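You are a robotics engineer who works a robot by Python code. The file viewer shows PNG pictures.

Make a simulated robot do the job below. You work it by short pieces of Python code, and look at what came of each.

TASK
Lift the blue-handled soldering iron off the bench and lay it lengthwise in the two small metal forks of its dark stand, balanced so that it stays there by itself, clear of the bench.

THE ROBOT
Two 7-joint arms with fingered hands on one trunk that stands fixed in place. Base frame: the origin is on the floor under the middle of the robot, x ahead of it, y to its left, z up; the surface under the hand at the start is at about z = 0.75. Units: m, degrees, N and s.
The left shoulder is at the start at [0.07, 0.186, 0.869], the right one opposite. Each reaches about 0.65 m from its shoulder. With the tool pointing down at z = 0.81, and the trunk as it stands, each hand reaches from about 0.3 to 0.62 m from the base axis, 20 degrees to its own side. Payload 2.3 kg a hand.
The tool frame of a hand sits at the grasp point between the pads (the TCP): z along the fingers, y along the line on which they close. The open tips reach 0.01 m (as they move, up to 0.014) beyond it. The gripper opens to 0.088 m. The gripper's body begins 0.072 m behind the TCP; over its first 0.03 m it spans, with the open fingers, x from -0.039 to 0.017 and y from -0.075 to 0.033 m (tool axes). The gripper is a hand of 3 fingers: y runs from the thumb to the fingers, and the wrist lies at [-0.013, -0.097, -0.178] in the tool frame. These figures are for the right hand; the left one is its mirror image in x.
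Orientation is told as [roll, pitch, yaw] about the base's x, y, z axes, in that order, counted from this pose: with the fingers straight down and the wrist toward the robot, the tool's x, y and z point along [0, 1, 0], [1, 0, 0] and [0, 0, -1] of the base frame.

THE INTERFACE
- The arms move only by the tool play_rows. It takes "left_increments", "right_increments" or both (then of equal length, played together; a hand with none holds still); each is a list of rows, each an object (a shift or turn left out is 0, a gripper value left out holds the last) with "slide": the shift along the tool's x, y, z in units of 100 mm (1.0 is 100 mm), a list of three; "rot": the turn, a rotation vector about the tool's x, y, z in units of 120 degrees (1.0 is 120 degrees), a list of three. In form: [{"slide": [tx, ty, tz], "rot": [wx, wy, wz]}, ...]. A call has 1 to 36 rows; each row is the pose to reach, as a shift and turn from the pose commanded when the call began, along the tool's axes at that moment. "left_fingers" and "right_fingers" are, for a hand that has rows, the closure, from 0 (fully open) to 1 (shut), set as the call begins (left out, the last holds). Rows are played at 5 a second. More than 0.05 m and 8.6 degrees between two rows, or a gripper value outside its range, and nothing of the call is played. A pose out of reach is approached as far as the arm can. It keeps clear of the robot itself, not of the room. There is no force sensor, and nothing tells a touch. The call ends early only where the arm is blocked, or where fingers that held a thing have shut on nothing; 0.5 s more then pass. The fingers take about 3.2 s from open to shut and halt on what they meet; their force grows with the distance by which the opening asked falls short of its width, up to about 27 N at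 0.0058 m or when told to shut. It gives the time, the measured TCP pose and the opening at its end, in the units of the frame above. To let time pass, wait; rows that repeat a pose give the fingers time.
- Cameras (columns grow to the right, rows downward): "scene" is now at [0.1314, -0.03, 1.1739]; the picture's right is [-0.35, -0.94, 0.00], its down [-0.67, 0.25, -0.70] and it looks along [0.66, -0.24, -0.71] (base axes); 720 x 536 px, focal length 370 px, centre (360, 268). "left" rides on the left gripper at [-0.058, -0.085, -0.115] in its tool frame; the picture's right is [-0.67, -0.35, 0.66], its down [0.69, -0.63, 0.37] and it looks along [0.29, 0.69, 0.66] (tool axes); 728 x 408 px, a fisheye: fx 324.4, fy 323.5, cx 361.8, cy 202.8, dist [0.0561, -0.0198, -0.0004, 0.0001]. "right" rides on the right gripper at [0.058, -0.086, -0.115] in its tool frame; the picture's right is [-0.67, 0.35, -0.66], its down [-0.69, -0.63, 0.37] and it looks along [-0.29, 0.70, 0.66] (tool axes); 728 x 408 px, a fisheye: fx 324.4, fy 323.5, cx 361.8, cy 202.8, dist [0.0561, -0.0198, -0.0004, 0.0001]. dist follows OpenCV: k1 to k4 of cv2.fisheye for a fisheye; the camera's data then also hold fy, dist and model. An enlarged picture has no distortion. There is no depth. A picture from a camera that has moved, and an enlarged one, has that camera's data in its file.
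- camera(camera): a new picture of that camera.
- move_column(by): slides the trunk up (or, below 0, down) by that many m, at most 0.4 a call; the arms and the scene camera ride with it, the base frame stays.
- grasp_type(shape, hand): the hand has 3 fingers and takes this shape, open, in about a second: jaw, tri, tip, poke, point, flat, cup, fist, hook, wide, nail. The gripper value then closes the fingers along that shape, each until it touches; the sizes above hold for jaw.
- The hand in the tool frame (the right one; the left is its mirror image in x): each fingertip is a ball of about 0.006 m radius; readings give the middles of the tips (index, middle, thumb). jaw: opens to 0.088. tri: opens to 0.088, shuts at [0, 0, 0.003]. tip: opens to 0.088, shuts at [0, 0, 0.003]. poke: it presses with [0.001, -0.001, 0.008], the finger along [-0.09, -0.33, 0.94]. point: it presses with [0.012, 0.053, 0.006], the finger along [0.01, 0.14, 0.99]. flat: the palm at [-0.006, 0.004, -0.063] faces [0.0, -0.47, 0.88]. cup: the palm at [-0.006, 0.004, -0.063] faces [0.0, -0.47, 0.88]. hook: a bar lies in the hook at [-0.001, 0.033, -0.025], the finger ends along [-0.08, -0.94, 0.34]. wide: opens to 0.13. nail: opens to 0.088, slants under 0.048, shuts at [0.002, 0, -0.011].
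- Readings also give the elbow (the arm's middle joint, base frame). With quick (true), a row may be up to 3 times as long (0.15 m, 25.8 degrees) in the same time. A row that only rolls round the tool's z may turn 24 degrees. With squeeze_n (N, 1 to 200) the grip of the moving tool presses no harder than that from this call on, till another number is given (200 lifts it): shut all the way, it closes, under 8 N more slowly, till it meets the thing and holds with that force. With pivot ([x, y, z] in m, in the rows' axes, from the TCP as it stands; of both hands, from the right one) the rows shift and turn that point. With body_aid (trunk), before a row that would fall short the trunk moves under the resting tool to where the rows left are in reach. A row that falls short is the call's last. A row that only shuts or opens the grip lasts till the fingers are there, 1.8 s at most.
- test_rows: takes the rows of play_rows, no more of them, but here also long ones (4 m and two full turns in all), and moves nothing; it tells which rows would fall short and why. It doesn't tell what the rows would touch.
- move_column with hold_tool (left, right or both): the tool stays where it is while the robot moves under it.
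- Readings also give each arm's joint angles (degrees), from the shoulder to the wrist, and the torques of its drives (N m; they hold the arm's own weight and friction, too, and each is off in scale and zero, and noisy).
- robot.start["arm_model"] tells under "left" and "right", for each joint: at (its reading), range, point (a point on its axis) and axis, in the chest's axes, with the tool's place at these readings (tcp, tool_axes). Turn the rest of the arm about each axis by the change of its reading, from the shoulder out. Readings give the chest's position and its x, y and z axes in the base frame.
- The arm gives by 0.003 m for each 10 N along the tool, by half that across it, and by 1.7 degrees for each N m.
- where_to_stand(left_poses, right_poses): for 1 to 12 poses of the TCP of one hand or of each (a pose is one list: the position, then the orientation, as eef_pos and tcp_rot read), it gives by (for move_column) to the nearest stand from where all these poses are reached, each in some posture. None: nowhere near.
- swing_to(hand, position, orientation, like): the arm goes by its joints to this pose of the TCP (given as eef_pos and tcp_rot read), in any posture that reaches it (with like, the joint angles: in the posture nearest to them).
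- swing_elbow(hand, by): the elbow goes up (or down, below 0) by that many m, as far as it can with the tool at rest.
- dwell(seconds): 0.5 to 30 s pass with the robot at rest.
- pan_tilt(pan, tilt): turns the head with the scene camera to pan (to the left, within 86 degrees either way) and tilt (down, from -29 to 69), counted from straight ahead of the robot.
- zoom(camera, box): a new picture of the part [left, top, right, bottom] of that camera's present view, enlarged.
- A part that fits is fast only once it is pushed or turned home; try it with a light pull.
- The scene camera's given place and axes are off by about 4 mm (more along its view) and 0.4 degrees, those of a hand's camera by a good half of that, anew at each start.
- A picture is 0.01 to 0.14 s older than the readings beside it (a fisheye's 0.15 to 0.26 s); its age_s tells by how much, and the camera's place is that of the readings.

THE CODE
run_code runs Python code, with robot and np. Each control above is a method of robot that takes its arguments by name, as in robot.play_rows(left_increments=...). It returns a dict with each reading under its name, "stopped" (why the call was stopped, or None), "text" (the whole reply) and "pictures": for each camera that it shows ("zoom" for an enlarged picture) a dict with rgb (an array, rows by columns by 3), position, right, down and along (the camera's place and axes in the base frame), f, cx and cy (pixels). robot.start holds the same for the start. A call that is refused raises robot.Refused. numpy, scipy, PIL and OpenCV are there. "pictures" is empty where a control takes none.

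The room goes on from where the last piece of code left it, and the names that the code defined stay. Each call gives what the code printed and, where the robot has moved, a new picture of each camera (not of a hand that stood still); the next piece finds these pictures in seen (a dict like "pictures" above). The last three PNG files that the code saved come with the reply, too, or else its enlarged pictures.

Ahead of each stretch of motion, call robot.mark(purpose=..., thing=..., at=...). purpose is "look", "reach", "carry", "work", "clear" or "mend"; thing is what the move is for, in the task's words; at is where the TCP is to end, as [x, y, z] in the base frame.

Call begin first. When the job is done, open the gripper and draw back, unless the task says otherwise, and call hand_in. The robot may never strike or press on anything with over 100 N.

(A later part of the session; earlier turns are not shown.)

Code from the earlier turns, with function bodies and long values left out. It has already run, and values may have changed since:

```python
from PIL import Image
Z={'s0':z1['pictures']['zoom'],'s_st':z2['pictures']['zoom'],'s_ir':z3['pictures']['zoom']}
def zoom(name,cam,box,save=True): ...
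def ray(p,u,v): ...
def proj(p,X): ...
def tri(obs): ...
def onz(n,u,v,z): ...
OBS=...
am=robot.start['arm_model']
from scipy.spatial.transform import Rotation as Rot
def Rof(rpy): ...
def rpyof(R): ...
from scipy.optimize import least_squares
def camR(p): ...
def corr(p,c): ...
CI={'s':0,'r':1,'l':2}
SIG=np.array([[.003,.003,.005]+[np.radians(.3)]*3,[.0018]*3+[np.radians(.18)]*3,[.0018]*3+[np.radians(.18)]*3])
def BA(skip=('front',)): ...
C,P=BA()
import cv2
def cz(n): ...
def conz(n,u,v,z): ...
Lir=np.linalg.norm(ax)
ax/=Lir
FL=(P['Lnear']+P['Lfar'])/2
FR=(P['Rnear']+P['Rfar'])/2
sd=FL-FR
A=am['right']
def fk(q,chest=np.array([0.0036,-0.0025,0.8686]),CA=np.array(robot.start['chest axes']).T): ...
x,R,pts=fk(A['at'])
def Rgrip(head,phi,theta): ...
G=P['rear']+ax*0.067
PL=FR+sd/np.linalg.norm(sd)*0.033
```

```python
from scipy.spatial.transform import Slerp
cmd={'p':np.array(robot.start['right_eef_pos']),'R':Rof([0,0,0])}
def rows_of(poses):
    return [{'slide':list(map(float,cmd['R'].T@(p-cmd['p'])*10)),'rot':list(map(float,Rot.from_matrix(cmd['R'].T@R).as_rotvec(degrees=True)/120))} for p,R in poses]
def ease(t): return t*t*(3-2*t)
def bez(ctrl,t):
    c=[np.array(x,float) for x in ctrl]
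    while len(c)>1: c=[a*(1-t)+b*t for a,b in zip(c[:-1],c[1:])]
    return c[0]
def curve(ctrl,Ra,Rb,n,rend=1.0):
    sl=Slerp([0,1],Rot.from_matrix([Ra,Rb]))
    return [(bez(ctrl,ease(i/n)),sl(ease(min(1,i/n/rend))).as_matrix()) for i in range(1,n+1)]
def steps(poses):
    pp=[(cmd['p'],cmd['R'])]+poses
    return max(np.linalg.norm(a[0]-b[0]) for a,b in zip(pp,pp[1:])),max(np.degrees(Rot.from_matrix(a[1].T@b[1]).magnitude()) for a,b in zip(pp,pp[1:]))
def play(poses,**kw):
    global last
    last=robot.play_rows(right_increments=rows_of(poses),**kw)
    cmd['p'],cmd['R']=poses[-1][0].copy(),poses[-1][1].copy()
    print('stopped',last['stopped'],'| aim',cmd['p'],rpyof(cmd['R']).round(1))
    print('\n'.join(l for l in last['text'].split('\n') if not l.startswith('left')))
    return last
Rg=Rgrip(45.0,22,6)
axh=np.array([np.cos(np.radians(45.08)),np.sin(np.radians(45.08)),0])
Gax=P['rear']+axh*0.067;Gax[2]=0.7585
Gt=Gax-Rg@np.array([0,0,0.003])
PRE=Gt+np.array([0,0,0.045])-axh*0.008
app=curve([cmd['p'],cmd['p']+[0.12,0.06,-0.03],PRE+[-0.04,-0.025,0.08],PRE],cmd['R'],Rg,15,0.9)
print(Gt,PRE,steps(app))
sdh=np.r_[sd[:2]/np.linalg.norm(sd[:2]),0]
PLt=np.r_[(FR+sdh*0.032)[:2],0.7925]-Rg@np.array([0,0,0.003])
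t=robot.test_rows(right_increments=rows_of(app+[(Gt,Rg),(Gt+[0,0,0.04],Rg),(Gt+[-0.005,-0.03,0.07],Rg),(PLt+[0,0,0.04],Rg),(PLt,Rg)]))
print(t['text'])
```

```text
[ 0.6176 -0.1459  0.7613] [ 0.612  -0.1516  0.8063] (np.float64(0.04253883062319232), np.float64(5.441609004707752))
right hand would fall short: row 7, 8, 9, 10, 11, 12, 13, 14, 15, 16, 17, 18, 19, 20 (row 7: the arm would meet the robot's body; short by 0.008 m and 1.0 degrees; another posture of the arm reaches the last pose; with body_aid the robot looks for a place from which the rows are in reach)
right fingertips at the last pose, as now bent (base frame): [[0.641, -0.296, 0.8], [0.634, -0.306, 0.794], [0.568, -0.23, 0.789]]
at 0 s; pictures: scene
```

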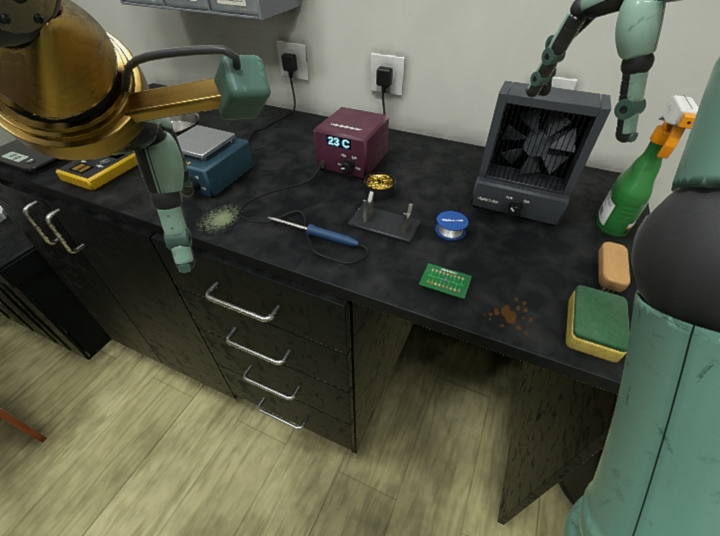

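```python
W=np.array([-0.013,-0.097,-0.178]);SH=pts[1]
def show(poses):
    for p,R in poses:
        w=p+R@W;print(p.round(3),rpyof(R).round(0),w.round(3),round(np.linalg.norm(w-SH),3))
show(app)
rest=[(Gt,Rg),(Gt+[0,0,0.04],Rg),(Gt+[-0.005,-0.03,0.07],Rg),(PLt+[0,0,0.04],Rg),(PLt,Rg)]
print(robot.where_to_stand(right_poses=[list(map(float,np.r_[p,rpyof(R)])) for p,R in rest])['text'])
for c1,c2 in [([0.07,0.0,-0.10],[-0.08,-0.07,0.04]),([0.04,0.0,-0.14],[-0.10,-0.10,0.04])]:
    a=curve([cmd['p'],cmd['p']+c1,PRE+c2,PRE],cmd['R'],Rg,15,1.0)
    show(a)
    print(steps(a),robot.test_rows(right_increments=rows_of(a+rest))['text'])
```

```text
[ 0.361 -0.309  1.051] [ 0. -0. -1.] [ 0.263 -0.322  1.228] 0.43
[ 0.374 -0.303  1.047] [ 1. -1. -3.] [ 0.274 -0.315  1.223] 0.428
[ 0.393 -0.292  1.039] [ 2. -2. -5.] [ 0.29  -0.303  1.213] 0.425
[ 0.417 -0.279  1.027] [ 4. -3. -9.] [ 0.309 -0.288  1.199] 0.42
[ 0.445 -0.263  1.01 ] [  6.  -4. -14.] [ 0.332 -0.269  1.179] 0.414
[ 0.473 -0.245  0.988] [  9.  -5. -18.] [ 0.355 -0.248  1.154] 0.408
[ 0.501 -0.227  0.962] [ 11.  -5. -23.] [ 0.379 -0.225  1.124] 0.403
[ 0.527 -0.21   0.933] [ 14.  -6. -28.] [ 0.401 -0.203  1.093] 0.4
[ 0.551 -0.194  0.904] [ 16.  -6. -33.] [ 0.421 -0.183  1.061] 0.4
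[ 0.57  -0.18   0.877] [ 18.  -6. -37.] [ 0.438 -0.164  1.03 ] 0.403
[ 0.586 -0.169  0.853] [ 20.  -6. -41.] [ 0.452 -0.149  1.004] 0.407
[ 0.598 -0.161  0.833] [ 21.  -6. -43.] [ 0.463 -0.138  0.983] 0.412
[ 0.606 -0.156  0.818] [ 22.  -6. -45.] [ 0.47  -0.131  0.968] 0.416
[ 0.61  -0.153  0.809] [ 22.  -6. -45.] [ 0.475 -0.128  0.959] 0.419
[ 0.612 -0.152  0.806] [ 22.  -6. -45.] [ 0.476 -0.127  0.955] 0.42
by: None
[ 0.359 -0.312  1.048] [ 0. -0. -1.] [ 0.262 -0.324  1.226] 0.428
[ 0.367 -0.311  1.037] [ 1. -1. -2.] [ 0.268 -0.323  1.214] 0.42
[ 0.38  -0.309  1.02 ] [ 2. -1. -5.] [ 0.277 -0.32   1.195] 0.409
[ 0.396 -0.304  0.999] [ 3. -2. -8.] [ 0.29  -0.313  1.172] 0.396
[ 0.417 -0.295  0.974] [  5.  -3. -11.] [ 0.307 -0.303  1.145] 0.382
[ 0.441 -0.283  0.947] [  7.  -4. -16.] [ 0.327 -0.287  1.115] 0.369
[ 0.467 -0.267  0.92 ] [  9.  -5. -20.] [ 0.348 -0.268  1.085] 0.361
[ 0.494 -0.248  0.894] [ 12.  -5. -24.] [ 0.371 -0.245  1.055] 0.359
[ 0.521 -0.228  0.87 ] [ 14.  -6. -29.] [ 0.394 -0.221  1.029] 0.363
[ 0.546 -0.208  0.849] [ 16.  -6. -33.] [ 0.416 -0.197  1.006] 0.372
[ 0.568 -0.19   0.833] [ 18.  -6. -37.] [ 0.436 -0.174  0.987] 0.385
[ 0.586 -0.174  0.821] [ 20.  -6. -40.] [ 0.453 -0.155  0.973] 0.398
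[ 0.6   -0.162  0.813] [ 21.  -6. -43.] [ 0.465 -0.14   0.963] 0.409
[ 0.609 -0.154  0.808] [ 22.  -6. -44.] [ 0.473 -0.131  0.957] 0.417
[ 0.612 -0.152  0.806] [ 22.  -6. -45.] [ 0.476 -0.127  0.955] 0.42
(np.float64(0.042043086741381325), np.float64(4.905895078948891)) right hand would fall short: row 9, 10, 11, 12, 13, 14, 15, 16, 17, 18, 19, 20 (row 9: the arm would meet the robot's body; short by 0.01 m and 1.0 degrees; another posture of the arm reaches the last pose; with body_aid the robot looks for a place from which the rows are in reach)
right fingertips at the last pose, as now bent (base frame): [[0.641, -0.296, 0.8], [0.634, -0.306, 0.794], [0.568, -0.23, 0.789]]
[ 0.358 -0.312  1.046] [ 0. -0. -1.] [ 0.261 -0.324  1.224] 0.426
[ 0.363 -0.311  1.032] [ 1. -1. -2.] [ 0.263 -0.323  1.208] 0.414
[ 0.372 -0.31   1.01 ] [ 2. -1. -5.] [ 0.269 -0.321  1.185] 0.397
[ 0.384 -0.306  0.985] [ 3. -2. -8.] [ 0.278 -0.316  1.158] 0.379
[ 0.401 -0.3    0.957] [  5.  -3. -11.] [ 0.291 -0.307  1.127] 0.361
[ 0.423 -0.29   0.929] [  7.  -4. -16.] [ 0.308 -0.295  1.097] 0.347
[ 0.448 -0.277  0.904] [  9.  -5. -20.] [ 0.329 -0.278  1.068] 0.34
[ 0.476 -0.26   0.88 ] [ 12.  -5. -24.] [ 0.353 -0.258  1.042] 0.339
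[ 0.505 -0.241  0.86 ] [ 14.  -6. -29.] [ 0.378 -0.235  1.019] 0.346
[ 0.533 -0.221  0.843] [ 16.  -6. -33.] [ 0.403 -0.21   1.   ] 0.359
[ 0.558 -0.2    0.83 ] [ 18.  -6. -37.] [ 0.427 -0.185  0.984] 0.375
[ 0.58  -0.181  0.82 ] [ 20.  -6. -40.] [ 0.447 -0.163  0.972] 0.391
[ 0.597 -0.166  0.812] [ 21.  -6. -43.] [ 0.463 -0.144  0.963] 0.406
[ 0.608 -0.155  0.808] [ 22.  -6. -44.] [ 0.473 -0.132  0.957] 0.416
[ 0.612 -0.152  0.806] [ 22.  -6. -45.] [ 0.476 -0.127  0.955] 0.42
(np.float64(0.039896815687810776), np.float64(4.905895078948891)) right hand would fall short: row 10, 11, 12, 13, 14, 15, 16, 17, 18, 19, 20 (row 10: the arm would meet the robot's body; short by 0.038 m and 5.0 degrees; another posture of the arm reaches the last pose; with body_aid the robot looks for a place from which the rows are in reach)
right fingertips at the last pose, as now bent (base frame): [[0.641, -0.296, 0.8], [0.634, -0.306, 0.794], [0.568, -0.23, 0.789]]
at 0 s; pictures: scene
```

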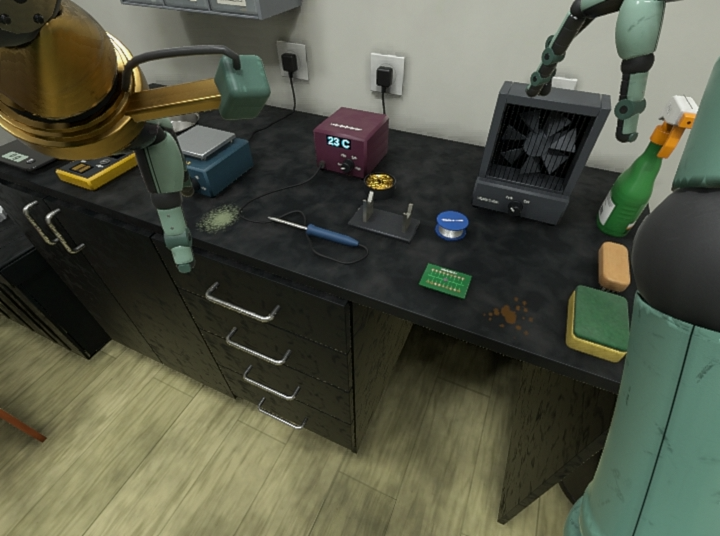

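```python
def wts(p,R,hand='right'):
    return robot.where_to_stand(**{hand+'_poses':[list(map(float,np.r_[p,rpyof(R)]))]})['text']
for p,R in rest+app[4:]: print(p.round(3),wts(p,R))
for phi in [20,30,40]:
    for th in [-10,0,10,20]:
        print(phi,th,wts(Gt,Rgrip(45,phi,th)))
```

```text
[ 0.618 -0.146  0.761] by: 0.0
[ 0.618 -0.146  0.801] by: 0.1
[ 0.613 -0.176  0.831] by: 0.1
[ 0.604 -0.266  0.835] by: 0.1
[ 0.604 -0.266  0.795] by: 0.1
[ 0.445 -0.263  1.01 ] by: 0.1
[ 0.473 -0.245  0.988] by: 0.1
[ 0.501 -0.227  0.962] by: 0.1
[ 0.527 -0.21   0.933] by: 0.1
[ 0.551 -0.194  0.904] by: 0.2
[ 0.57  -0.18   0.877] by: 0.1
[ 0.586 -0.169  0.853] by: 0.1
[ 0.598 -0.161  0.833] by: 0.1
[ 0.606 -0.156  0.818] by: 0.1
[ 0.61  -0.153  0.809] by: 0.1
[ 0.612 -0.152  0.806] by: 0.1
20 -10 by: None
20 0 by: None
20 10 by: 0.0
20 20 by: 0.0
30 -10 by: None
30 0 by: 0.0
30 10 by: 0.0
30 20 by: 0.0
40 -10 by: 0.0
40 0 by: 0.0
40 10 by: 0.0
40 20 by: 0.0
at 0 s; pictures: scene
```

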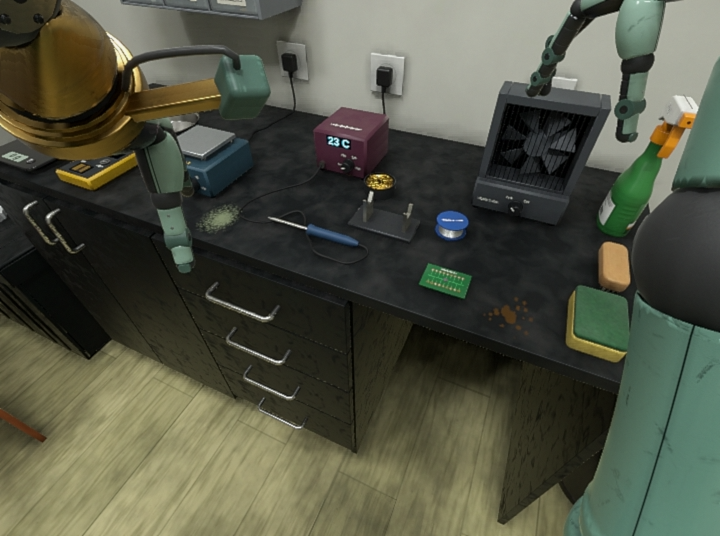

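```python
lo,hi=np.array(A['range']).T
def ik(p,R,q0,fix=None,dz=0):
    ch=np.array([0.0036,-0.0025,0.8686+dz])
    def f(q):
        x,Rq,_=fk(q,ch);r=list((x-p)*1000)+list(Rot.from_matrix(Rq.T@R).as_rotvec(degrees=True)*3)+list((q-q0)*0.005)
        if fix: r.append((q[fix[0]]-fix[1])*1)
        return r
    s=least_squares(f,np.clip(q0,lo+.1,hi-.1),bounds=(lo,hi));return s.x,np.linalg.norm(s.fun[:6])
q0=np.array(A['at']);q=q0.copy()
for p,R in app:
    q,e=ik(p,R,q);print(q.round(0),round(e,2),fk(q)[2][3].round(3))
print()
for nm,p in [('PRE',PRE),('G',Gt),('PL',PLt)]:
    qq=q.copy()
    for j3 in [-100,-80,-60,-40,-20,0,20,40,60,80]:
        qq,e=ik(p,Rg,qq,(2,j3));print(nm,qq.round(0),round(e,2),fk(qq)[2][3].round(3))
```

```text
[ 155.   -0.  -80.   39. -115.  105.  141.] 0.0 [ 0.17  -0.208  1.074]
[ 154.   -2.  -80.   41. -114.  103.  143.] 0.0 [ 0.176 -0.201  1.072]
[ 151.   -5.  -80.   44. -113.  100.  146.] 0.0 [ 0.184 -0.189  1.068]
[ 149.   -9.  -79.   49. -111.   95.  151.] 0.0 [ 0.194 -0.173  1.062]
[ 145.  -14.  -78.   53. -109.   89.  156.] 0.0 [ 0.205 -0.155  1.052]
[ 141.  -18.  -78.   58. -107.   83.  161.] 0.0 [ 0.216 -0.136  1.039]
[ 136.  -23.  -77.   61. -104.   77.  168.] 0.0 [ 0.226 -0.118  1.023]
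[ 140.  -23.  -58.   66. -113.   61.  172.] 11.44 [ 0.22  -0.116  1.028]
[ 141.  -23.  -46.   73. -114.   47.  172.] 23.9 [ 0.218 -0.113  1.028]
[ 140.  -23.  -38.   77. -111.   35.  172.] 31.97 [ 0.222 -0.111  1.023]
[ 138.  -23.  -32.   79. -108.   25.  172.] 36.86 [ 0.228 -0.109  1.016]
[ 136.  -23.  -29.   79. -105.   18.  172.] 39.55 [ 0.235 -0.108  1.008]
[ 133.  -23.  -27.   78. -103.   14.  172.] 40.77 [ 0.241 -0.107  1.   ]
[ 131.  -23.  -27.   77. -102.   13.  172.] 40.99 [ 0.245 -0.107  0.994]
[ 131.  -23.  -26.   76. -102.   13.  172.] 41.03 [ 0.247 -0.107  0.992]

PRE [107. -23. -73.  57. -75.  50. 172.] 63.56 [ 0.281 -0.118  0.928]
PRE [119. -23. -50.  64. -91.  35. 172.] 51.6 [ 0.268 -0.114  0.96 ]
PRE [125. -23. -37.  70. -97.  24. 172.] 44.32 [ 0.257 -0.11   0.978]
PRE [ 129.  -23.  -30.   74. -100.   17.  172.] 41.48 [ 0.25  -0.108  0.988]
PRE [ 131.  -23.  -25.   77. -102.   11.  172.] 41.11 [ 0.245 -0.107  0.994]
PRE [ 134.  -18.  -15.   79. -108.    3.  172.] 43.69 [ 0.243 -0.123  1.005]
PRE [124.  -0.  20.  49. -56. -44.  88.] 0.0 [ 0.272 -0.177  0.979]
PRE [120.   7.  40.  49. -79. -52.  93.] 0.0 [ 0.277 -0.2    0.967]
PRE [114.  12.  60.  49. -98. -61.  93.] 0.0 [ 0.284 -0.216  0.949]
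PRE [ 106.   15.   80.   49. -115.  -69.   90.] 0.0 [ 0.289 -0.224  0.927]
G [101. -23. -73.  55. -71.  44. 172.] 61.16 [ 0.287 -0.118  0.904]
G [112. -23. -49.  61. -88.  30. 172.] 48.12 [ 0.277 -0.114  0.936]
G [119. -23. -36.  67. -95.  19. 172.] 39.74 [ 0.269 -0.11   0.955]
G [122. -23. -29.  71. -98.  12. 172.] 36.28 [ 0.263 -0.108  0.965]
G [ 124.  -23.  -24.   74. -100.    6.  172.] 35.7 [ 0.259 -0.106  0.972]
G [120. -10.   0.  49. -35. -33.  85.] 0.01 [ 0.277 -0.148  0.96 ]
G [118.  -1.  20.  49. -63. -40.  96.] 0.0 [ 0.282 -0.174  0.957]
G [114.   6.  40.  49. -85. -49.  99.] 0.0 [ 0.287 -0.197  0.945]
G [ 108.   12.   60.   49. -103.  -58.   98.] 0.0 [ 0.291 -0.213  0.926]
G [ 100.   14.   80.   49. -120.  -66.   95.] 0.0 [ 0.295 -0.221  0.903]
PL [ 98. -23. -92.  69. -65.  54. 172.] 21.87 [ 0.287 -0.119  0.901]
PL [107. -22. -77.  68. -77.  46. 172.] 17.7 [ 0.283 -0.121  0.927]
PL [115. -19. -60.  68. -90.  36. 172.] 16.18 [ 0.277 -0.131  0.953]
PL [ 123.  -14.  -44.   69. -103.   26.  172.] 17.77 [ 0.269 -0.148  0.977]
PL [ 128.   -7.  -29.   71. -115.   16.  172.] 22.1 [ 0.262 -0.169  0.994]
PL [ 132.   -1.  -19.   74. -124.    7.  172.] 27.92 [ 0.255 -0.192  1.005]
PL [ 134.    5.  -11.   77. -131.    0.  172.] 34.13 [ 0.251 -0.212  1.009]
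PL [121.  26.  40.  57. -84. -45.  84.] 0.0 [ 0.26  -0.276  0.964]
PL [ 114.   32.   60.   57. -100.  -54.   83.] 0.0 [ 0.262 -0.291  0.942]
PL [ 105.   34.   80.   57. -113.  -62.   80.] 0.0 [ 0.266 -0.298  0.918]
at 0 s; pictures: none, as the robot has not moved
```

```python
PRE=np.array([0.603,-0.158,0.832])
for j3 in [30,45]:
    qP,e=ik(PRE,Rg,np.array([120,7,40,49,-79,-52,93.]),(2,j3));print(qP.round(1),e)
    for t in np.linspace(0,1,11):
        x,R,pp=fk(q0+(qP-q0)*t)
        d=PRE-cmd['p'];d/=np.linalg.norm(d);v=x-cmd['p']
        print(round(t,1),'tcp',x.round(3),'fing',(x+R@[0,.06,.005]).round(3),'thumb',(x+R@[0,-.056,.005]).round(3),'cam',(x+R@[.058,-.086,-.115]).round(3),'off',round(np.linalg.norm(v-d*(v@d)),3))
Z['s_all']=robot.start['pictures']['scene']
print('fan base',conz('s_all',473,207,.75),conz('s_all',558,226,.75),'fan top',[conz('s_all',500,92,z).round(3) for z in (.93,.95,.97)])
print('bottle',conz('s_all',615,228,.75))
```

```text
[127.2   5.   30.   51.4 -66.2 -49.5  88.7] 0.000266101334339226
0.0 tcp [ 0.353 -0.312  1.053] fing [ 0.413 -0.312  1.048] thumb [ 0.297 -0.312  1.047] cam [ 0.267 -0.254  1.167] off 0.002
0.1 tcp [ 0.427 -0.299  1.051] fing [ 0.486 -0.29   1.058] thumb [ 0.374 -0.308  1.034] cam [ 0.31  -0.254  1.142] off 0.047
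0.2 tcp [ 0.492 -0.277  1.054] fing [ 0.547 -0.263  1.074] thumb [ 0.445 -0.29   1.026] cam [ 0.355 -0.245  1.119] off 0.092
0.3 tcp [ 0.545 -0.254  1.06 ] fing [ 0.595 -0.24   1.091] thumb [ 0.505 -0.267  1.023] cam [ 0.397 -0.23   1.098] off 0.132
0.4 tcp [ 0.588 -0.237  1.063] fing [ 0.632 -0.228  1.103] thumb [ 0.554 -0.244  1.019] cam [ 0.436 -0.211  1.081] off 0.162
0.5 tcp [ 0.621 -0.228  1.057] fing [ 0.661 -0.228  1.101] thumb [ 0.59  -0.226  1.009] cam [ 0.471 -0.19   1.065] off 0.18
0.6 tcp [ 0.644 -0.225  1.036] fing [ 0.683 -0.236  1.081] thumb [ 0.616 -0.212  0.99 ] cam [ 0.5   -0.17   1.048] off 0.181
0.7 tcp [ 0.657 -0.222  0.999] fing [ 0.697 -0.244  1.039] thumb [ 0.628 -0.199  0.957] cam [ 0.523 -0.15   1.029] off 0.163
0.8 tcp [ 0.657 -0.212  0.947] fing [ 0.698 -0.244  0.977] thumb [ 0.626 -0.181  0.912] cam [ 0.539 -0.13   1.005] off 0.126
0.9 tcp [ 0.64  -0.191  0.888] fing [ 0.683 -0.23   0.905] thumb [ 0.605 -0.154  0.864] cam [ 0.546 -0.107  0.978] off 0.071
1.0 tcp [ 0.603 -0.158  0.832] fing [ 0.647 -0.199  0.834] thumb [ 0.565 -0.118  0.822] cam [ 0.541 -0.08   0.951] off 0.0
[123.1  10.2  45.   51.4 -81.9 -56.4  91.2] 0.0001076017146899276
0.0 tcp [ 0.353 -0.312  1.053] fing [ 0.413 -0.312  1.048] thumb [ 0.297 -0.312  1.047] cam [ 0.267 -0.254  1.167] off 0.002
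0.1 tcp [ 0.43  -0.301  1.045] fing [ 0.489 -0.292  1.051] thumb [ 0.376 -0.31   1.029] cam [ 0.315 -0.256  1.138] off 0.046
0.2 tcp [ 0.497 -0.28   1.041] fing [ 0.553 -0.266  1.06 ] thumb [ 0.449 -0.293  1.014] cam [ 0.362 -0.248  1.11 ] off 0.087
0.3 tcp [ 0.553 -0.257  1.039] fing [ 0.604 -0.243  1.069] thumb [ 0.511 -0.269  1.004] cam [ 0.407 -0.232  1.084] off 0.123
0.4 tcp [ 0.597 -0.238  1.037] fing [ 0.644 -0.23   1.074] thumb [ 0.561 -0.244  0.994] cam [ 0.447 -0.211  1.062] off 0.15
0.5 tcp [ 0.63  -0.226  1.027] fing [ 0.673 -0.227  1.069] thumb [ 0.598 -0.224  0.981] cam [ 0.481 -0.188  1.044] off 0.165
0.6 tcp [ 0.653 -0.22   1.006] fing [ 0.694 -0.231  1.048] thumb [ 0.622 -0.207  0.961] cam [ 0.509 -0.166  1.026] off 0.164
0.7 tcp [ 0.663 -0.214  0.971] fing [ 0.705 -0.237  1.009] thumb [ 0.632 -0.192  0.931] cam [ 0.53  -0.145  1.008] off 0.147
0.8 tcp [ 0.66  -0.204  0.926] fing [ 0.702 -0.236  0.954] thumb [ 0.627 -0.173  0.893] cam [ 0.543 -0.124  0.989] off 0.113
0.9 tcp [ 0.64  -0.185  0.876] fing [ 0.683 -0.224  0.892] thumb [ 0.604 -0.148  0.853] cam [ 0.547 -0.103  0.969] off 0.062
1.0 tcp [ 0.603 -0.158  0.832] fing [ 0.647 -0.199  0.834] thumb [ 0.565 -0.118  0.822] cam [ 0.541 -0.08   0.951] off 0.0
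fan base [ 0.6025 -0.4418  0.75  ] [ 0.497  -0.5547  0.75  ] fan top [array([ 0.682, -0.504,  0.93 ]), array([ 0.637, -0.465,  0.95 ]), array([ 0.592, -0.427,  0.97 ])]
bottle [ 0.4558 -0.6475  0.75  ]
at 0 s; pictures: none, as the robot has not moved
```

```python
qP,e=ik(PRE,Rg,np.array([120,7,40,49,-79,-52,93.]),(2,42))
robot.mark(purpose='reach',thing='blue-handled soldering iron',at=list(map(float,Gt)))
last=robot.swing_to(hand='right',position=list(map(float,PRE)),orientation=list(map(float,rpyof(Rg))),like=list(map(float,qP)))
cmd['p'],cmd['R']=PRE.copy(),Rg.copy()
print(last['text'])
```

```text
time: 4.0
left_eef_pos: [0.4002, 0.023, 0.9921]
left_tcp_rot: [0.1, 0.0, 0.1]
left_width: 0.0874
left_shape: jaw
left_fingertips: [[-0.0047, 0.049, 0.0014], [0.0093, 0.0499, 0.0025], [-0.0001, -0.0498, 0.0011]]
left_joint angles: [149.7, 5.2, 76.4, 57.7, 114.7, 92.8, -129.6]
left_joint torques: [3.92, 1.12, 0.93, -1.65, -0.22, -0.28, 0.02]
left_elbow: [0.1913, 0.186, 1.0684]
right_eef_pos: [0.6031, -0.159, 0.8316]
right_tcp_rot: [22.3, -6.2, -45.0]
right_width: 0.0877
right_shape: jaw
right_fingertips: [[0.0056, 0.0488, 0.0006], [-0.0091, 0.0506, 0.0026], [-0.0008, -0.05, 0.0012]]
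right_joint angles: [127.4, 8.7, 36.5, 55.4, -75.3, -51.8, 92.9]
right_joint torques: [6.8, -0.49, 0.85, -2.32, -0.37, 0.18, 0.02]
right_elbow: [0.2624, -0.2094, 0.9932]
trunk travel left (down, up): [-0.427, 0.413]
chest position: [0.0037, 0.0001, 0.8687]
chest axes: [[1.0, 0.0, -0.0052], [0.0, 1.0, 0.0007], [0.0052, -0.0007, 1.0]]
head pan, tilt: [-20.3, 45.3]
at 4 s; pictures: scene, right
```

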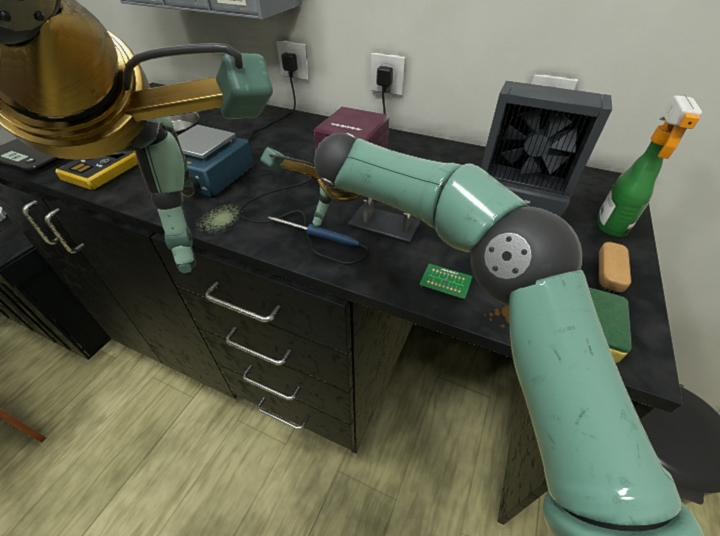

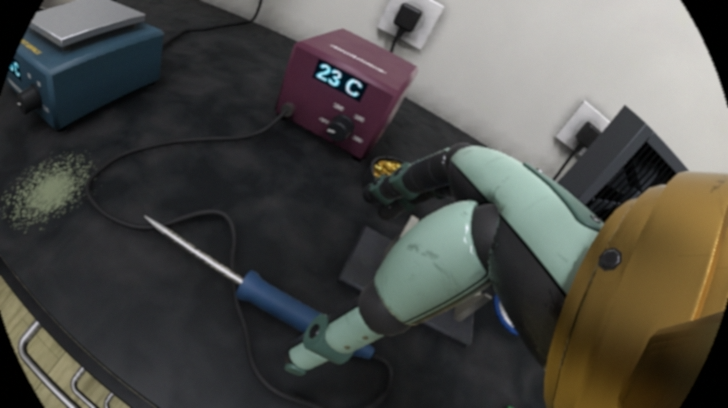

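```python
zoom('r2_ir','right',[130,190,400,400]);zoom('r2_sta','right',[280,40,400,160]);zoom('r2_st','right',[330,170,510,360])
for n,ks in [('r2_ir',['tip','rear']),('r2_sta',['d1','d2','d3','d4','t380']),('r2_st',['Lnear','Rnear','RbaseNR','plateNR','rear'])]:
    for k in ks: print(n,k,proj(cz(n),P[k]).round(1))
```

```text
r2_ir {'position': array([ 0.5402, -0.0814,  0.95  ]), 'right': array([-0.3951, -0.8325,  0.3884]), 'down': array([-0.7486,  0.0468, -0.6613]), 'along': array([ 0.5324, -0.5521, -0.6416]), 'f': 655.7, 'cx': 640.9, 'cy': 105.7, 'age_s': 0.215, 'rgb': (728, 728, 3)}
r2_sta {'position': array([ 0.5402, -0.0814,  0.95  ]), 'right': array([-0.3951, -0.8325,  0.3884]), 'down': array([-0.7486,  0.0468, -0.6613]), 'along': array([ 0.5324, -0.5521, -0.6416]), 'f': 1731.7, 'cx': 493.9, 'cy': 958.4, 'age_s': 0.215, 'rgb': (728, 728, 3)}
r2_st {'position': array([ 0.5402, -0.0814,  0.95  ]), 'right': array([-0.3951, -0.8325,  0.3884]), 'down': array([-0.7486,  0.0468, -0.6613]), 'along': array([ 0.5324, -0.5521, -0.6416]), 'f': 1092.8, 'cx': 134.9, 'cy': 118.0, 'age_s': 0.215, 'rgb': (728, 728, 3)}
r2_ir tip [133.6 131.7]
r2_ir rear [661.8 429.2]
r2_sta d1 [252.7 126.6]
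r2_sta d2 [535.2 290.7]
r2_sta d3 [486.1 399.2]
r2_sta d4 [215.9 243.4]
r2_sta t380 [473.1 608.8]
r2_st Lnear [287.  256.2]
r2_st Rnear [593.  452.3]
r2_st RbaseNR [486.3 544.9]
r2_st plateNR [513.1 651.2]
r2_st rear [169.8 657.1]
at 4 s; pictures: r2_ir.png, r2_sta.png, r2_st.png
```

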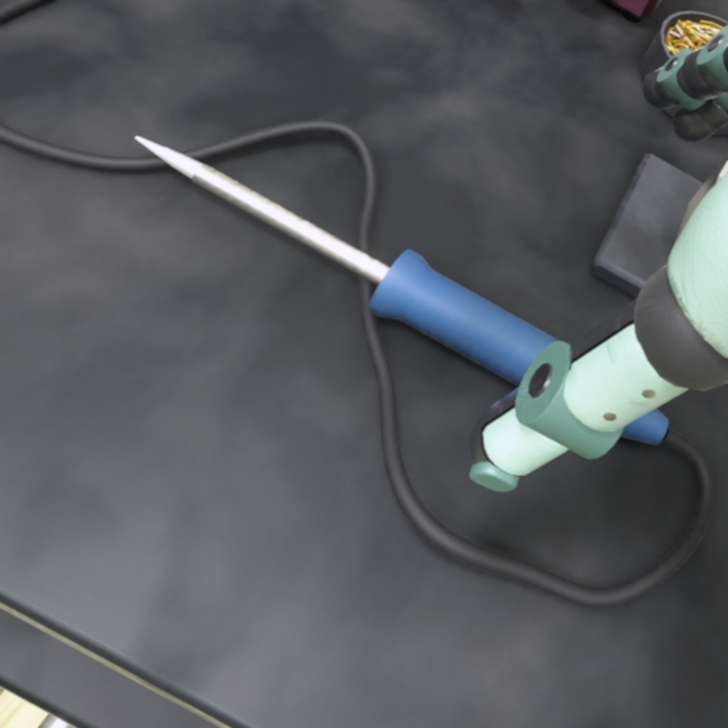

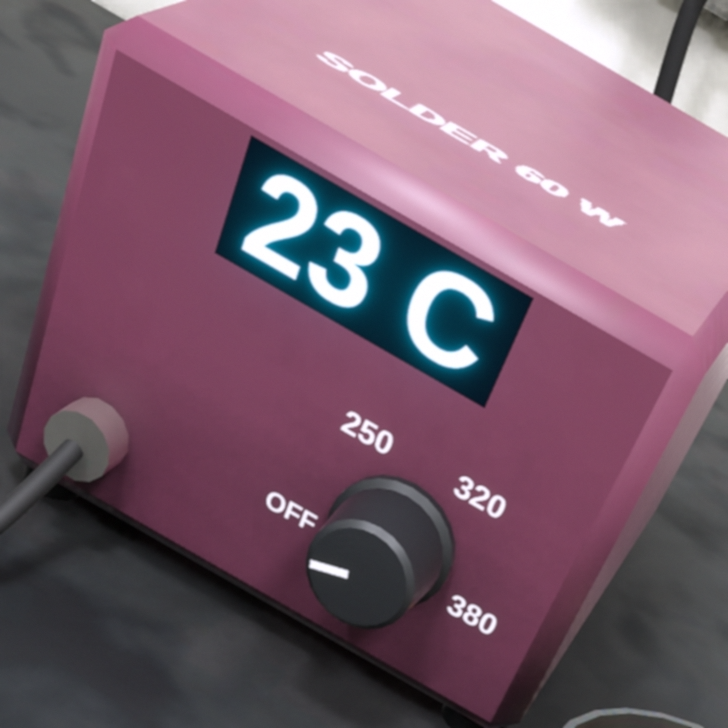

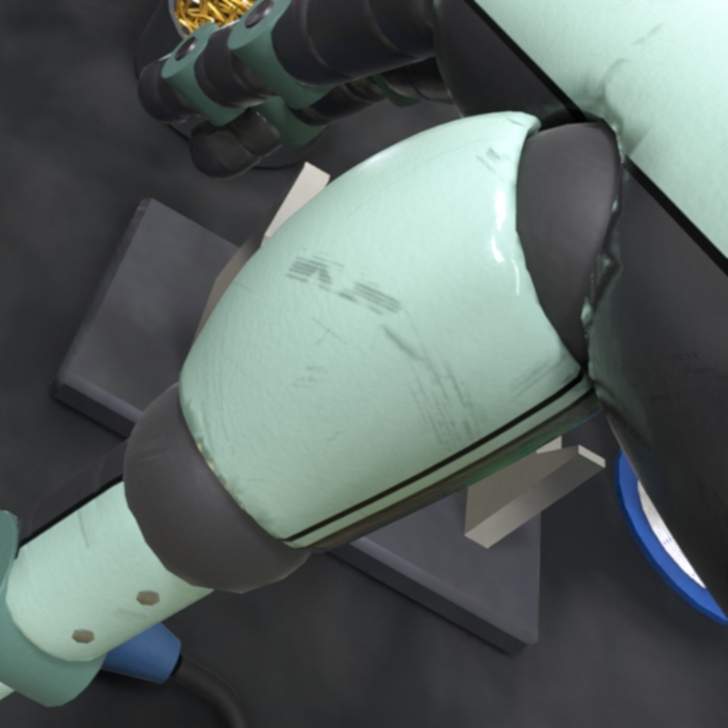

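```python
for k,n,uv in [('tip','r2_ir',(135,137)),('rear','r2_st',(173,661)),('d1','r2_sta',(251,136)),('d2','r2_sta',(533,298)),('d3','r2_sta',(485,407)),('d4','r2_sta',(215,252)),('t380','r2_sta',(472,615)),('Rnear','r2_st',(592,456)),('RbaseNR','r2_st',(487,548)),('plateNR','r2_st',(513,654)),('Lfar','r2_st',(318,169))]:
    OBS[k][n]=uv
C,P=BA()
ax=P['tip']-P['rear'];print(np.linalg.norm(ax),np.degrees(np.arctan2(ax[1],ax[0])))
axh=np.r_[ax[:2]/np.linalg.norm(ax[:2]),0]
FL=(P['Lnear']+P['Lfar'])/2;FR=(P['Rnear']+P['Rfar'])/2;sd=FL-FR;sdh=np.r_[sd[:2]/np.linalg.norm(sd[:2]),0]
print(FL,FR,np.linalg.norm(sd[:2]),np.degrees(np.arctan2(sd[1],sd[0])))
Gax=P['rear']+axh*0.067;Gt=Gax-Rg@np.array([0,0,0.003])
PLt=np.r_[(FR+sdh*0.032)[:2],0.792]-Rg@np.array([0,0,0.003])
rest=[(Gt+[0,0,0.02],Rg),(Gt,Rg),(Gt+[0,0,0.04],Rg),(Gt+[-0.005,-0.03,0.07],Rg),(PLt+[0,0,0.04],Rg),(PLt,Rg)]
print(Gt,PLt,robot.test_rows(right_increments=rows_of(rest))['text'])
```

```text
rms 0.4370231097054894
[[ 1.3422  2.2092 -5.9277]
 [-1.5236 -0.0562  0.0533]
 [-0.1624  0.0653 -0.1569]] [[ 0.2552  0.0945  0.3182]
 [-0.0687 -0.1195 -0.0218]
 [-0.158   0.0205  0.0987]]
tip [ 0.7003 -0.0613  0.7557] [1.4 0.8 1.7]
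rear [ 0.5703 -0.1921  0.7563] [0.8 0.8 1.4]
Lnear [ 0.6235 -0.2243  0.8021] [0.8 0.7 1.3]
Lfar [ 0.6449 -0.2459  0.8022] [0.7 0.7 1.3]
Rnear [ 0.5711 -0.2769  0.797 ] [0.7 0.7 1.3]
Rfar [ 0.5923 -0.2982  0.7971] [0.7 0.7 1.4]
LbaseNR [ 0.6205 -0.2258  0.7567] [0.8 0.7 1.4]
RbaseNR [ 0.5682 -0.2783  0.7566] [0.7 0.8 1.4]
LbaseFR [ 0.6444 -0.2487  0.7555] [1.2 0.8 1.6]
RbaseFR [ 0.5914 -0.3014  0.7564] [1.1 0.8 1.6]
plateNR [ 0.5478 -0.278   0.7474] [0.7 0.8 1.4]
Lnotch_farR [ 0.6352 -0.24    0.7877] [1.1 0.8 1.5]
Rnotch_farR [ 0.5856 -0.2954  0.7826] [1.  0.8 1.6]
pcb1 [ 0.4874 -0.2826  0.7549] [0.7 0.8 1.5]
pcb2 [ 0.438  -0.3322  0.7549] [0.7 0.9 1.5]
pcb3 [ 0.4025 -0.2969  0.755 ] [0.7 0.9 1.5]
pcb4 [ 0.4519 -0.2472  0.7549] [0.8 0.8 1.5]
d1 [ 0.8228 -0.2164  0.8347] [0.9 0.7 1.3]
d2 [ 0.7831 -0.2559  0.8348] [0.8 0.7 1.3]
d3 [ 0.7831 -0.2559  0.8132] [0.8 0.8 1.3]
d4 [ 0.8227 -0.2163  0.8131] [1.  0.8 1.3]
t380 [ 0.7729 -0.2659  0.7745] [0.9 0.8 1.4]
f1 [ 0.7168  0.1682 -0.    ] [2.2 2.1 1.9]
f2 [0.592  0.042  0.0001] [1.9 2.  1.9]
f3 [ 0.8463  0.2971 -0.0004] [2.6 2.4 2. ]
0.1843581280620862 45.17368981094587
[ 0.6342 -0.2351  0.8022] [ 0.5817 -0.2875  0.7971] 0.07422355805298038 44.96426462379271
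[ 0.6165 -0.1452  0.759 ] [ 0.6034 -0.2655  0.7948] every row is in reach
right fingertips at the last pose, as now bent (base frame): [[0.642, -0.296, 0.8], [0.634, -0.306, 0.794], [0.569, -0.23, 0.789]]
at 4 s; pictures: scene
```

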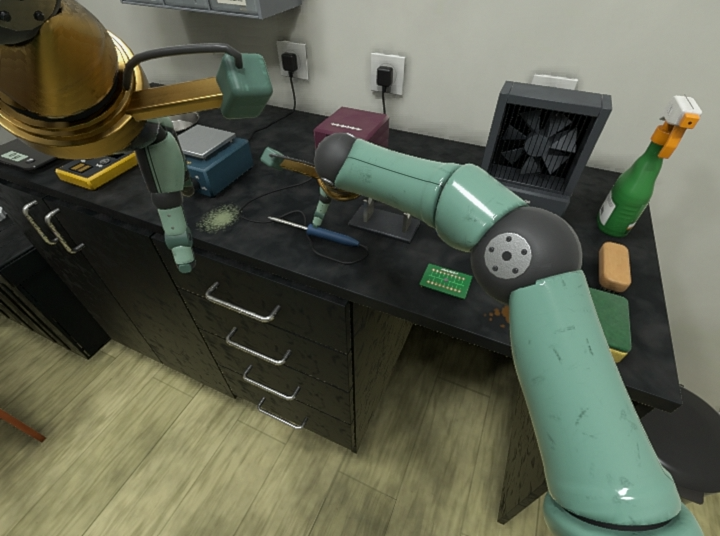

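```python
N1=Gt+[0,0,0.012]
path=curve([cmd['p'],cmd['p']+[0.007,0.007,-0.02],N1+[0,0,0.02],N1],cmd['R'],Rg,10)
print(steps(path))
robot.mark(purpose='reach',thing='blue-handled soldering iron',at=list(map(float,Gt)))
play(path,right_fingers=0.62)
zoom('r3','right',[220,130,440,350]);zoom('s3','scene',[280,190,380,265])
```

```text
(np.float64(0.009684231484575513), np.float64(2.0873361839719916e-15))
stopped None | aim [ 0.6165 -0.1452  0.771 ] [ 22.  -6. -45.]
time: 6.2
right_eef_pos: [0.6166, -0.1457, 0.7696]
right_tcp_rot: [22.3, -6.1, -45.1]
right_width: 0.0331
right_shape: jaw
right_fingertips: [[0.0055, 0.0215, 0.0033], [-0.0093, 0.0224, 0.003], [-0.0002, -0.0226, 0.0029]]
right_joint angles: [118.7, 4.3, 32.1, 52.6, -77.9, -45.3, 100.1]
right_joint torques: [6.9, -0.3, 0.72, -2.29, -0.35, 0.17, 0.05]
right_elbow: [0.28, -0.191, 0.9587]
right joints allow a turn about the tool's z of: [10.0, -40.0]
trunk travel left (down, up): [-0.427, 0.413]
chest position: [0.004, 0.0002, 0.8687]
chest axes: [[1.0, 0.0, -0.0055], [0.0, 1.0, 0.0006], [0.0055, -0.0006, 1.0]]
head pan, tilt: [-20.3, 45.3]
r3 {'position': array([ 0.5556, -0.0683,  0.8892]), 'right': array([-0.3966, -0.8315,  0.3889]), 'down': array([-0.7479,  0.0471, -0.6621]), 'along': array([ 0.5322, -0.5536, -0.6406]), 'f': 963.0, 'cx': 476.2, 'cy': 232.7, 'age_s': 0.231, 'rgb': (728, 728, 3)}
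s3 {'position': array([ 0.1333, -0.029 ,  1.1738]), 'right': array([-0.3466, -0.938 ,  0.0014]), 'down': array([-0.6708,  0.2468, -0.6994]), 'along': array([ 0.6557, -0.2433, -0.7148]), 'f': 2641.4, 'cx': 574.4, 'cy': 557.4, 'age_s': 0.037, 'rgb': (536, 720, 3)}
at 6 s; pictures: scene, right, r3.png, s3.png
```

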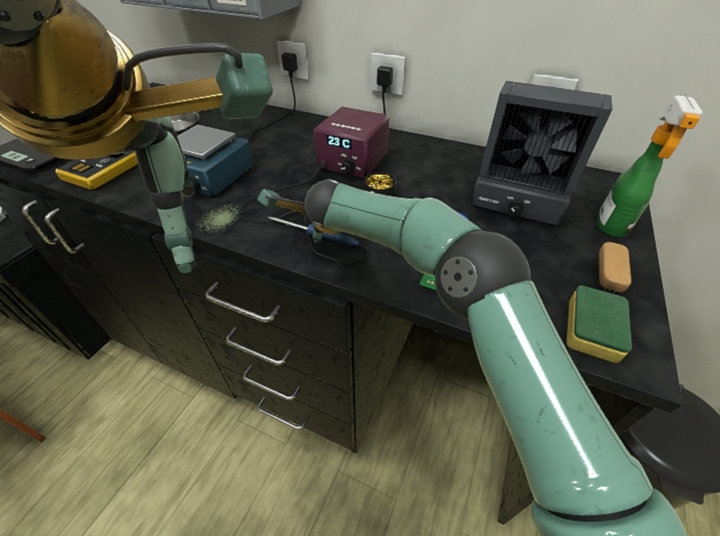

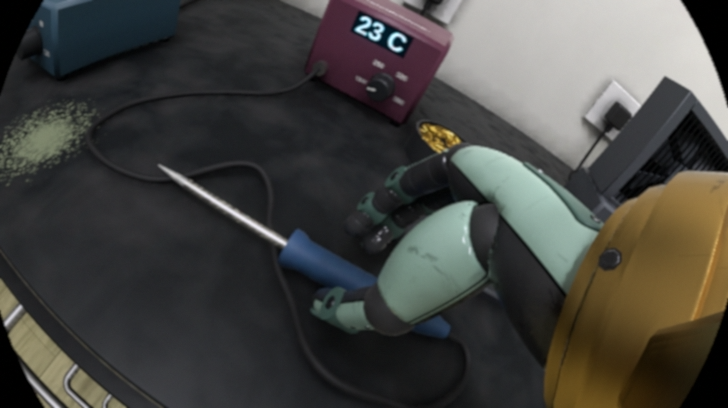

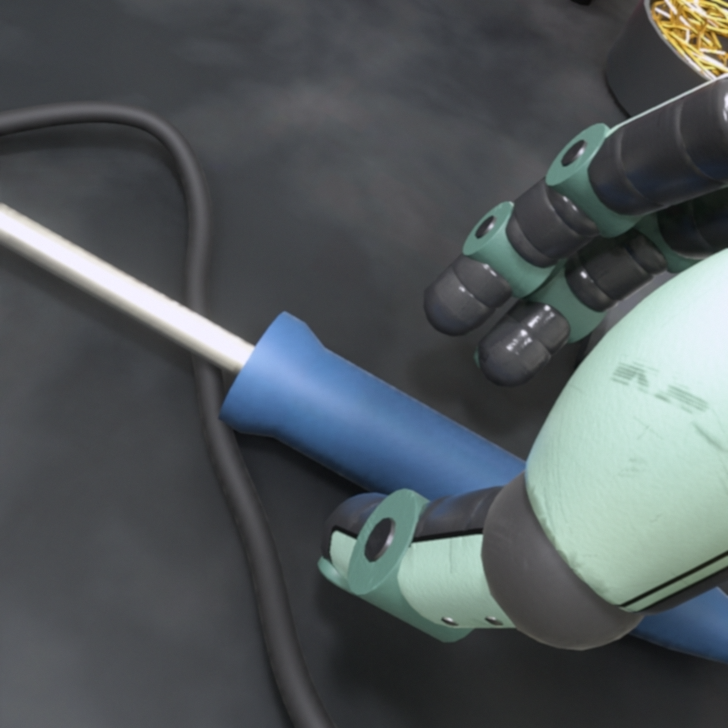

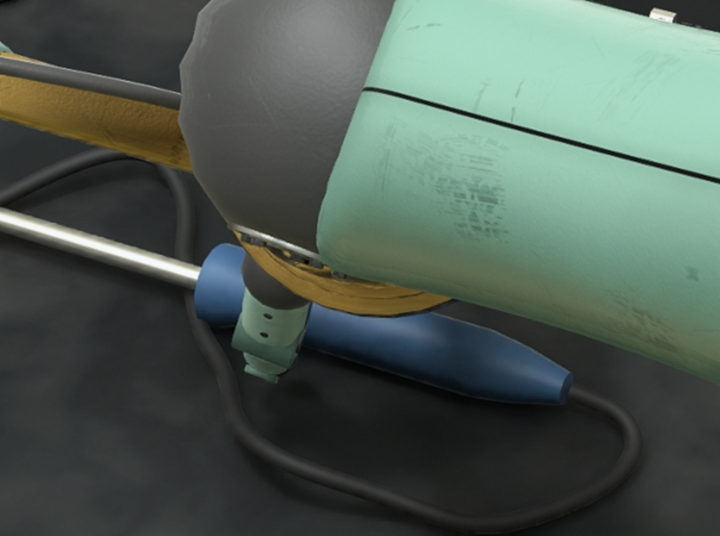

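```python
def meas(r=None):
    r=r or last
    return np.array(r['right_eef_pos']),Rof(r['right_tcp_rot'])
p,R=meas()
tips=[p+R@np.array(t) for t in last['right_fingertips']];print(tips)
zoom('r3_ir','right',[140,140,470,380],save=False)
def overlay(n,pts,rad=None):
    q=cz(n);im=np.ascontiguousarray(q['rgb'].copy())
    for i,X in enumerate(pts):
        uv=proj(q,X);print(n,i,uv.round(1))
        cv2.circle(im,tuple(int(round(v)) for v in uv),2,(255,0,0),-1)
        if rad and rad[i]:
            d=X-q['position'];a=np.cross(d,[0,0,1.]);a/=np.linalg.norm(a);b=np.cross(d,a);b/=np.linalg.norm(b)
            cv2.polylines(im,[np.array([proj(q,X+rad[i]*(a*np.cos(t)+b*np.sin(t))) for t in np.linspace(0,6.283,40)]).round().astype(np.int32)],True,(255,255,0),1)
    Image.fromarray(im).save(n+'_o.png')
overlay('r3',tips+[P['rear']+axh*s for s in (.099,.067)],[.006]*3+[0,.008])
overlay('r3_ir',[P['tip'],P['rear']])
```

```text
[array([ 0.6363, -0.1564,  0.7709]), array([ 0.6275, -0.1672,  0.7657]), array([ 0.6016, -0.1293,  0.7645])]
r3_ir {'position': array([ 0.5556, -0.0683,  0.8892]), 'right': array([-0.3966, -0.8315,  0.3889]), 'down': array([-0.7479,  0.0471, -0.6621]), 'along': array([ 0.5322, -0.5536, -0.6406]), 'f': 574.4, 'cx': 510.5, 'cy': 224.8, 'age_s': 0.231, 'rgb': (728, 728, 3)}
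r3 0 [459.9 311.4]
r3 1 [518.6 362.4]
r3 2 [377.2 547.7]
r3 3 [242.3 366.1]
r3 4 [410.1 460.6]
r3_ir 0 [101.  153.7]
r3_ir 1 [678.5 477.6]
at 6 s; pictures: r3_o.png, r3_ir_o.png
```

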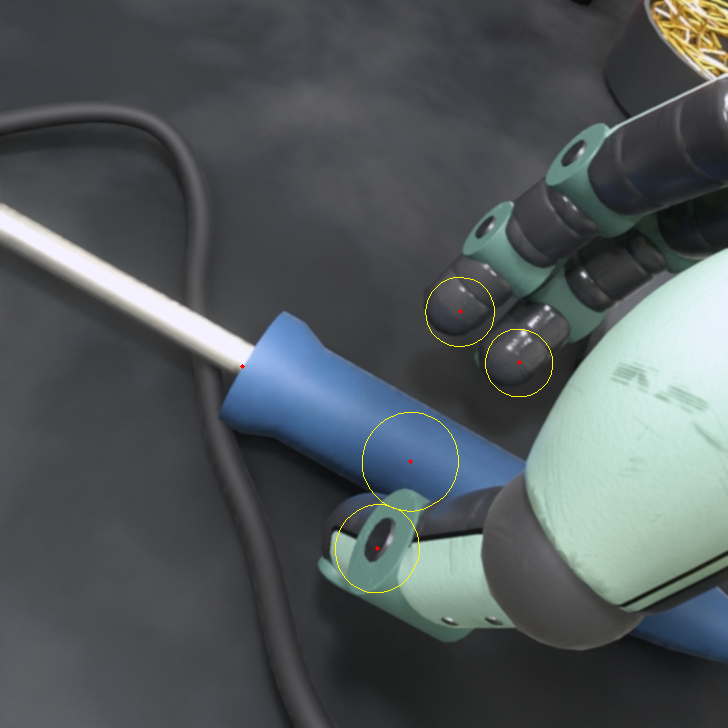

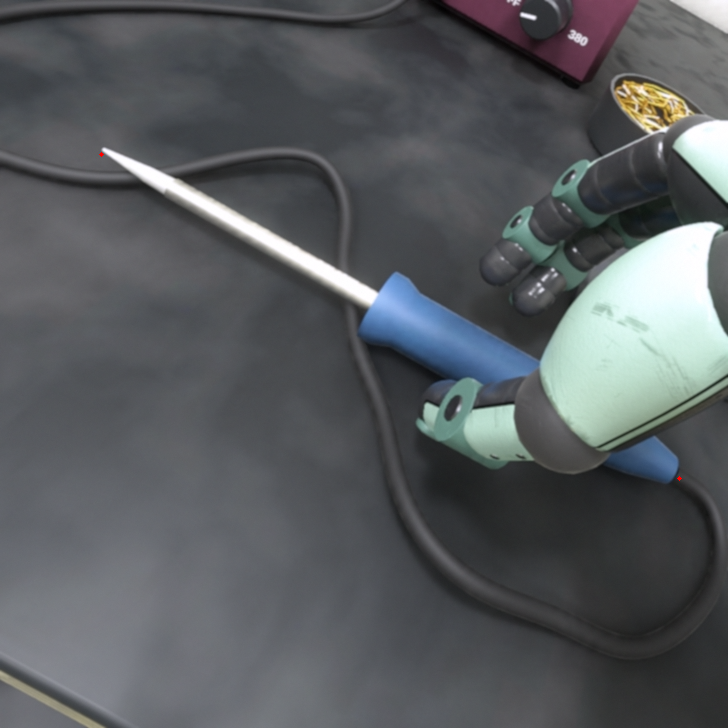

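```python
zoom('r3_sta','right',[320,5,430,115]);zoom('r3_tip','right',[140,145,200,195]);zoom('r3_f','right',[335,195,405,265])
for n,ks in [('r3_sta',['d1','d2','d3','d4','t380']),('r3_tip',['tip'])]:
    for k in ks: print(n,k,proj(cz(n),P[k]).round(1))
print([proj(cz('r3_f'),t) for t in tips])
```

```text
r3_sta {'position': array([ 0.5556, -0.0683,  0.8892]), 'right': array([-0.3966, -0.8315,  0.3889]), 'down': array([-0.7479,  0.0471, -0.6621]), 'along': array([ 0.5322, -0.5536, -0.6406]), 'f': 1739.0, 'cx': 282.3, 'cy': 1209.6, 'age_s': 0.231, 'rgb': (728, 728, 3)}
r3_tip {'position': array([ 0.5556, -0.0683,  0.8892]), 'right': array([-0.3966, -0.8315,  0.3889]), 'down': array([-0.7479,  0.0471, -0.6621]), 'along': array([ 0.5322, -0.5536, -0.6406]), 'f': 2715.7, 'cx': 2180.2, 'cy': 683.0, 'age_s': 0.231, 'rgb': (728, 728, 3)}
r3_f {'position': array([ 0.5556, -0.0683,  0.8892]), 'right': array([-0.3966, -0.8315,  0.3889]), 'down': array([-0.7479,  0.0471, -0.6621]), 'along': array([ 0.5322, -0.5536, -0.6406]), 'f': 2715.7, 'cx': 293.5, 'cy': 131.5, 'age_s': 0.231, 'rgb': (728, 728, 3)}
r3_sta d1 [269.5  60.4]
r3_sta d2 [595.6 249.5]
r3_sta d3 [526.2 389.5]
r3_sta d4 [216.  210.5]
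r3_sta t380 [490.5 648.9]
r3_tip tip [244.2 347.1]
[array([247.4566, 353.5171]), array([413.0316, 497.2046]), array([  14.2882, 1019.7238])]
at 6 s; pictures: r3_sta.png, r3_tip.png, r3_f.png
```

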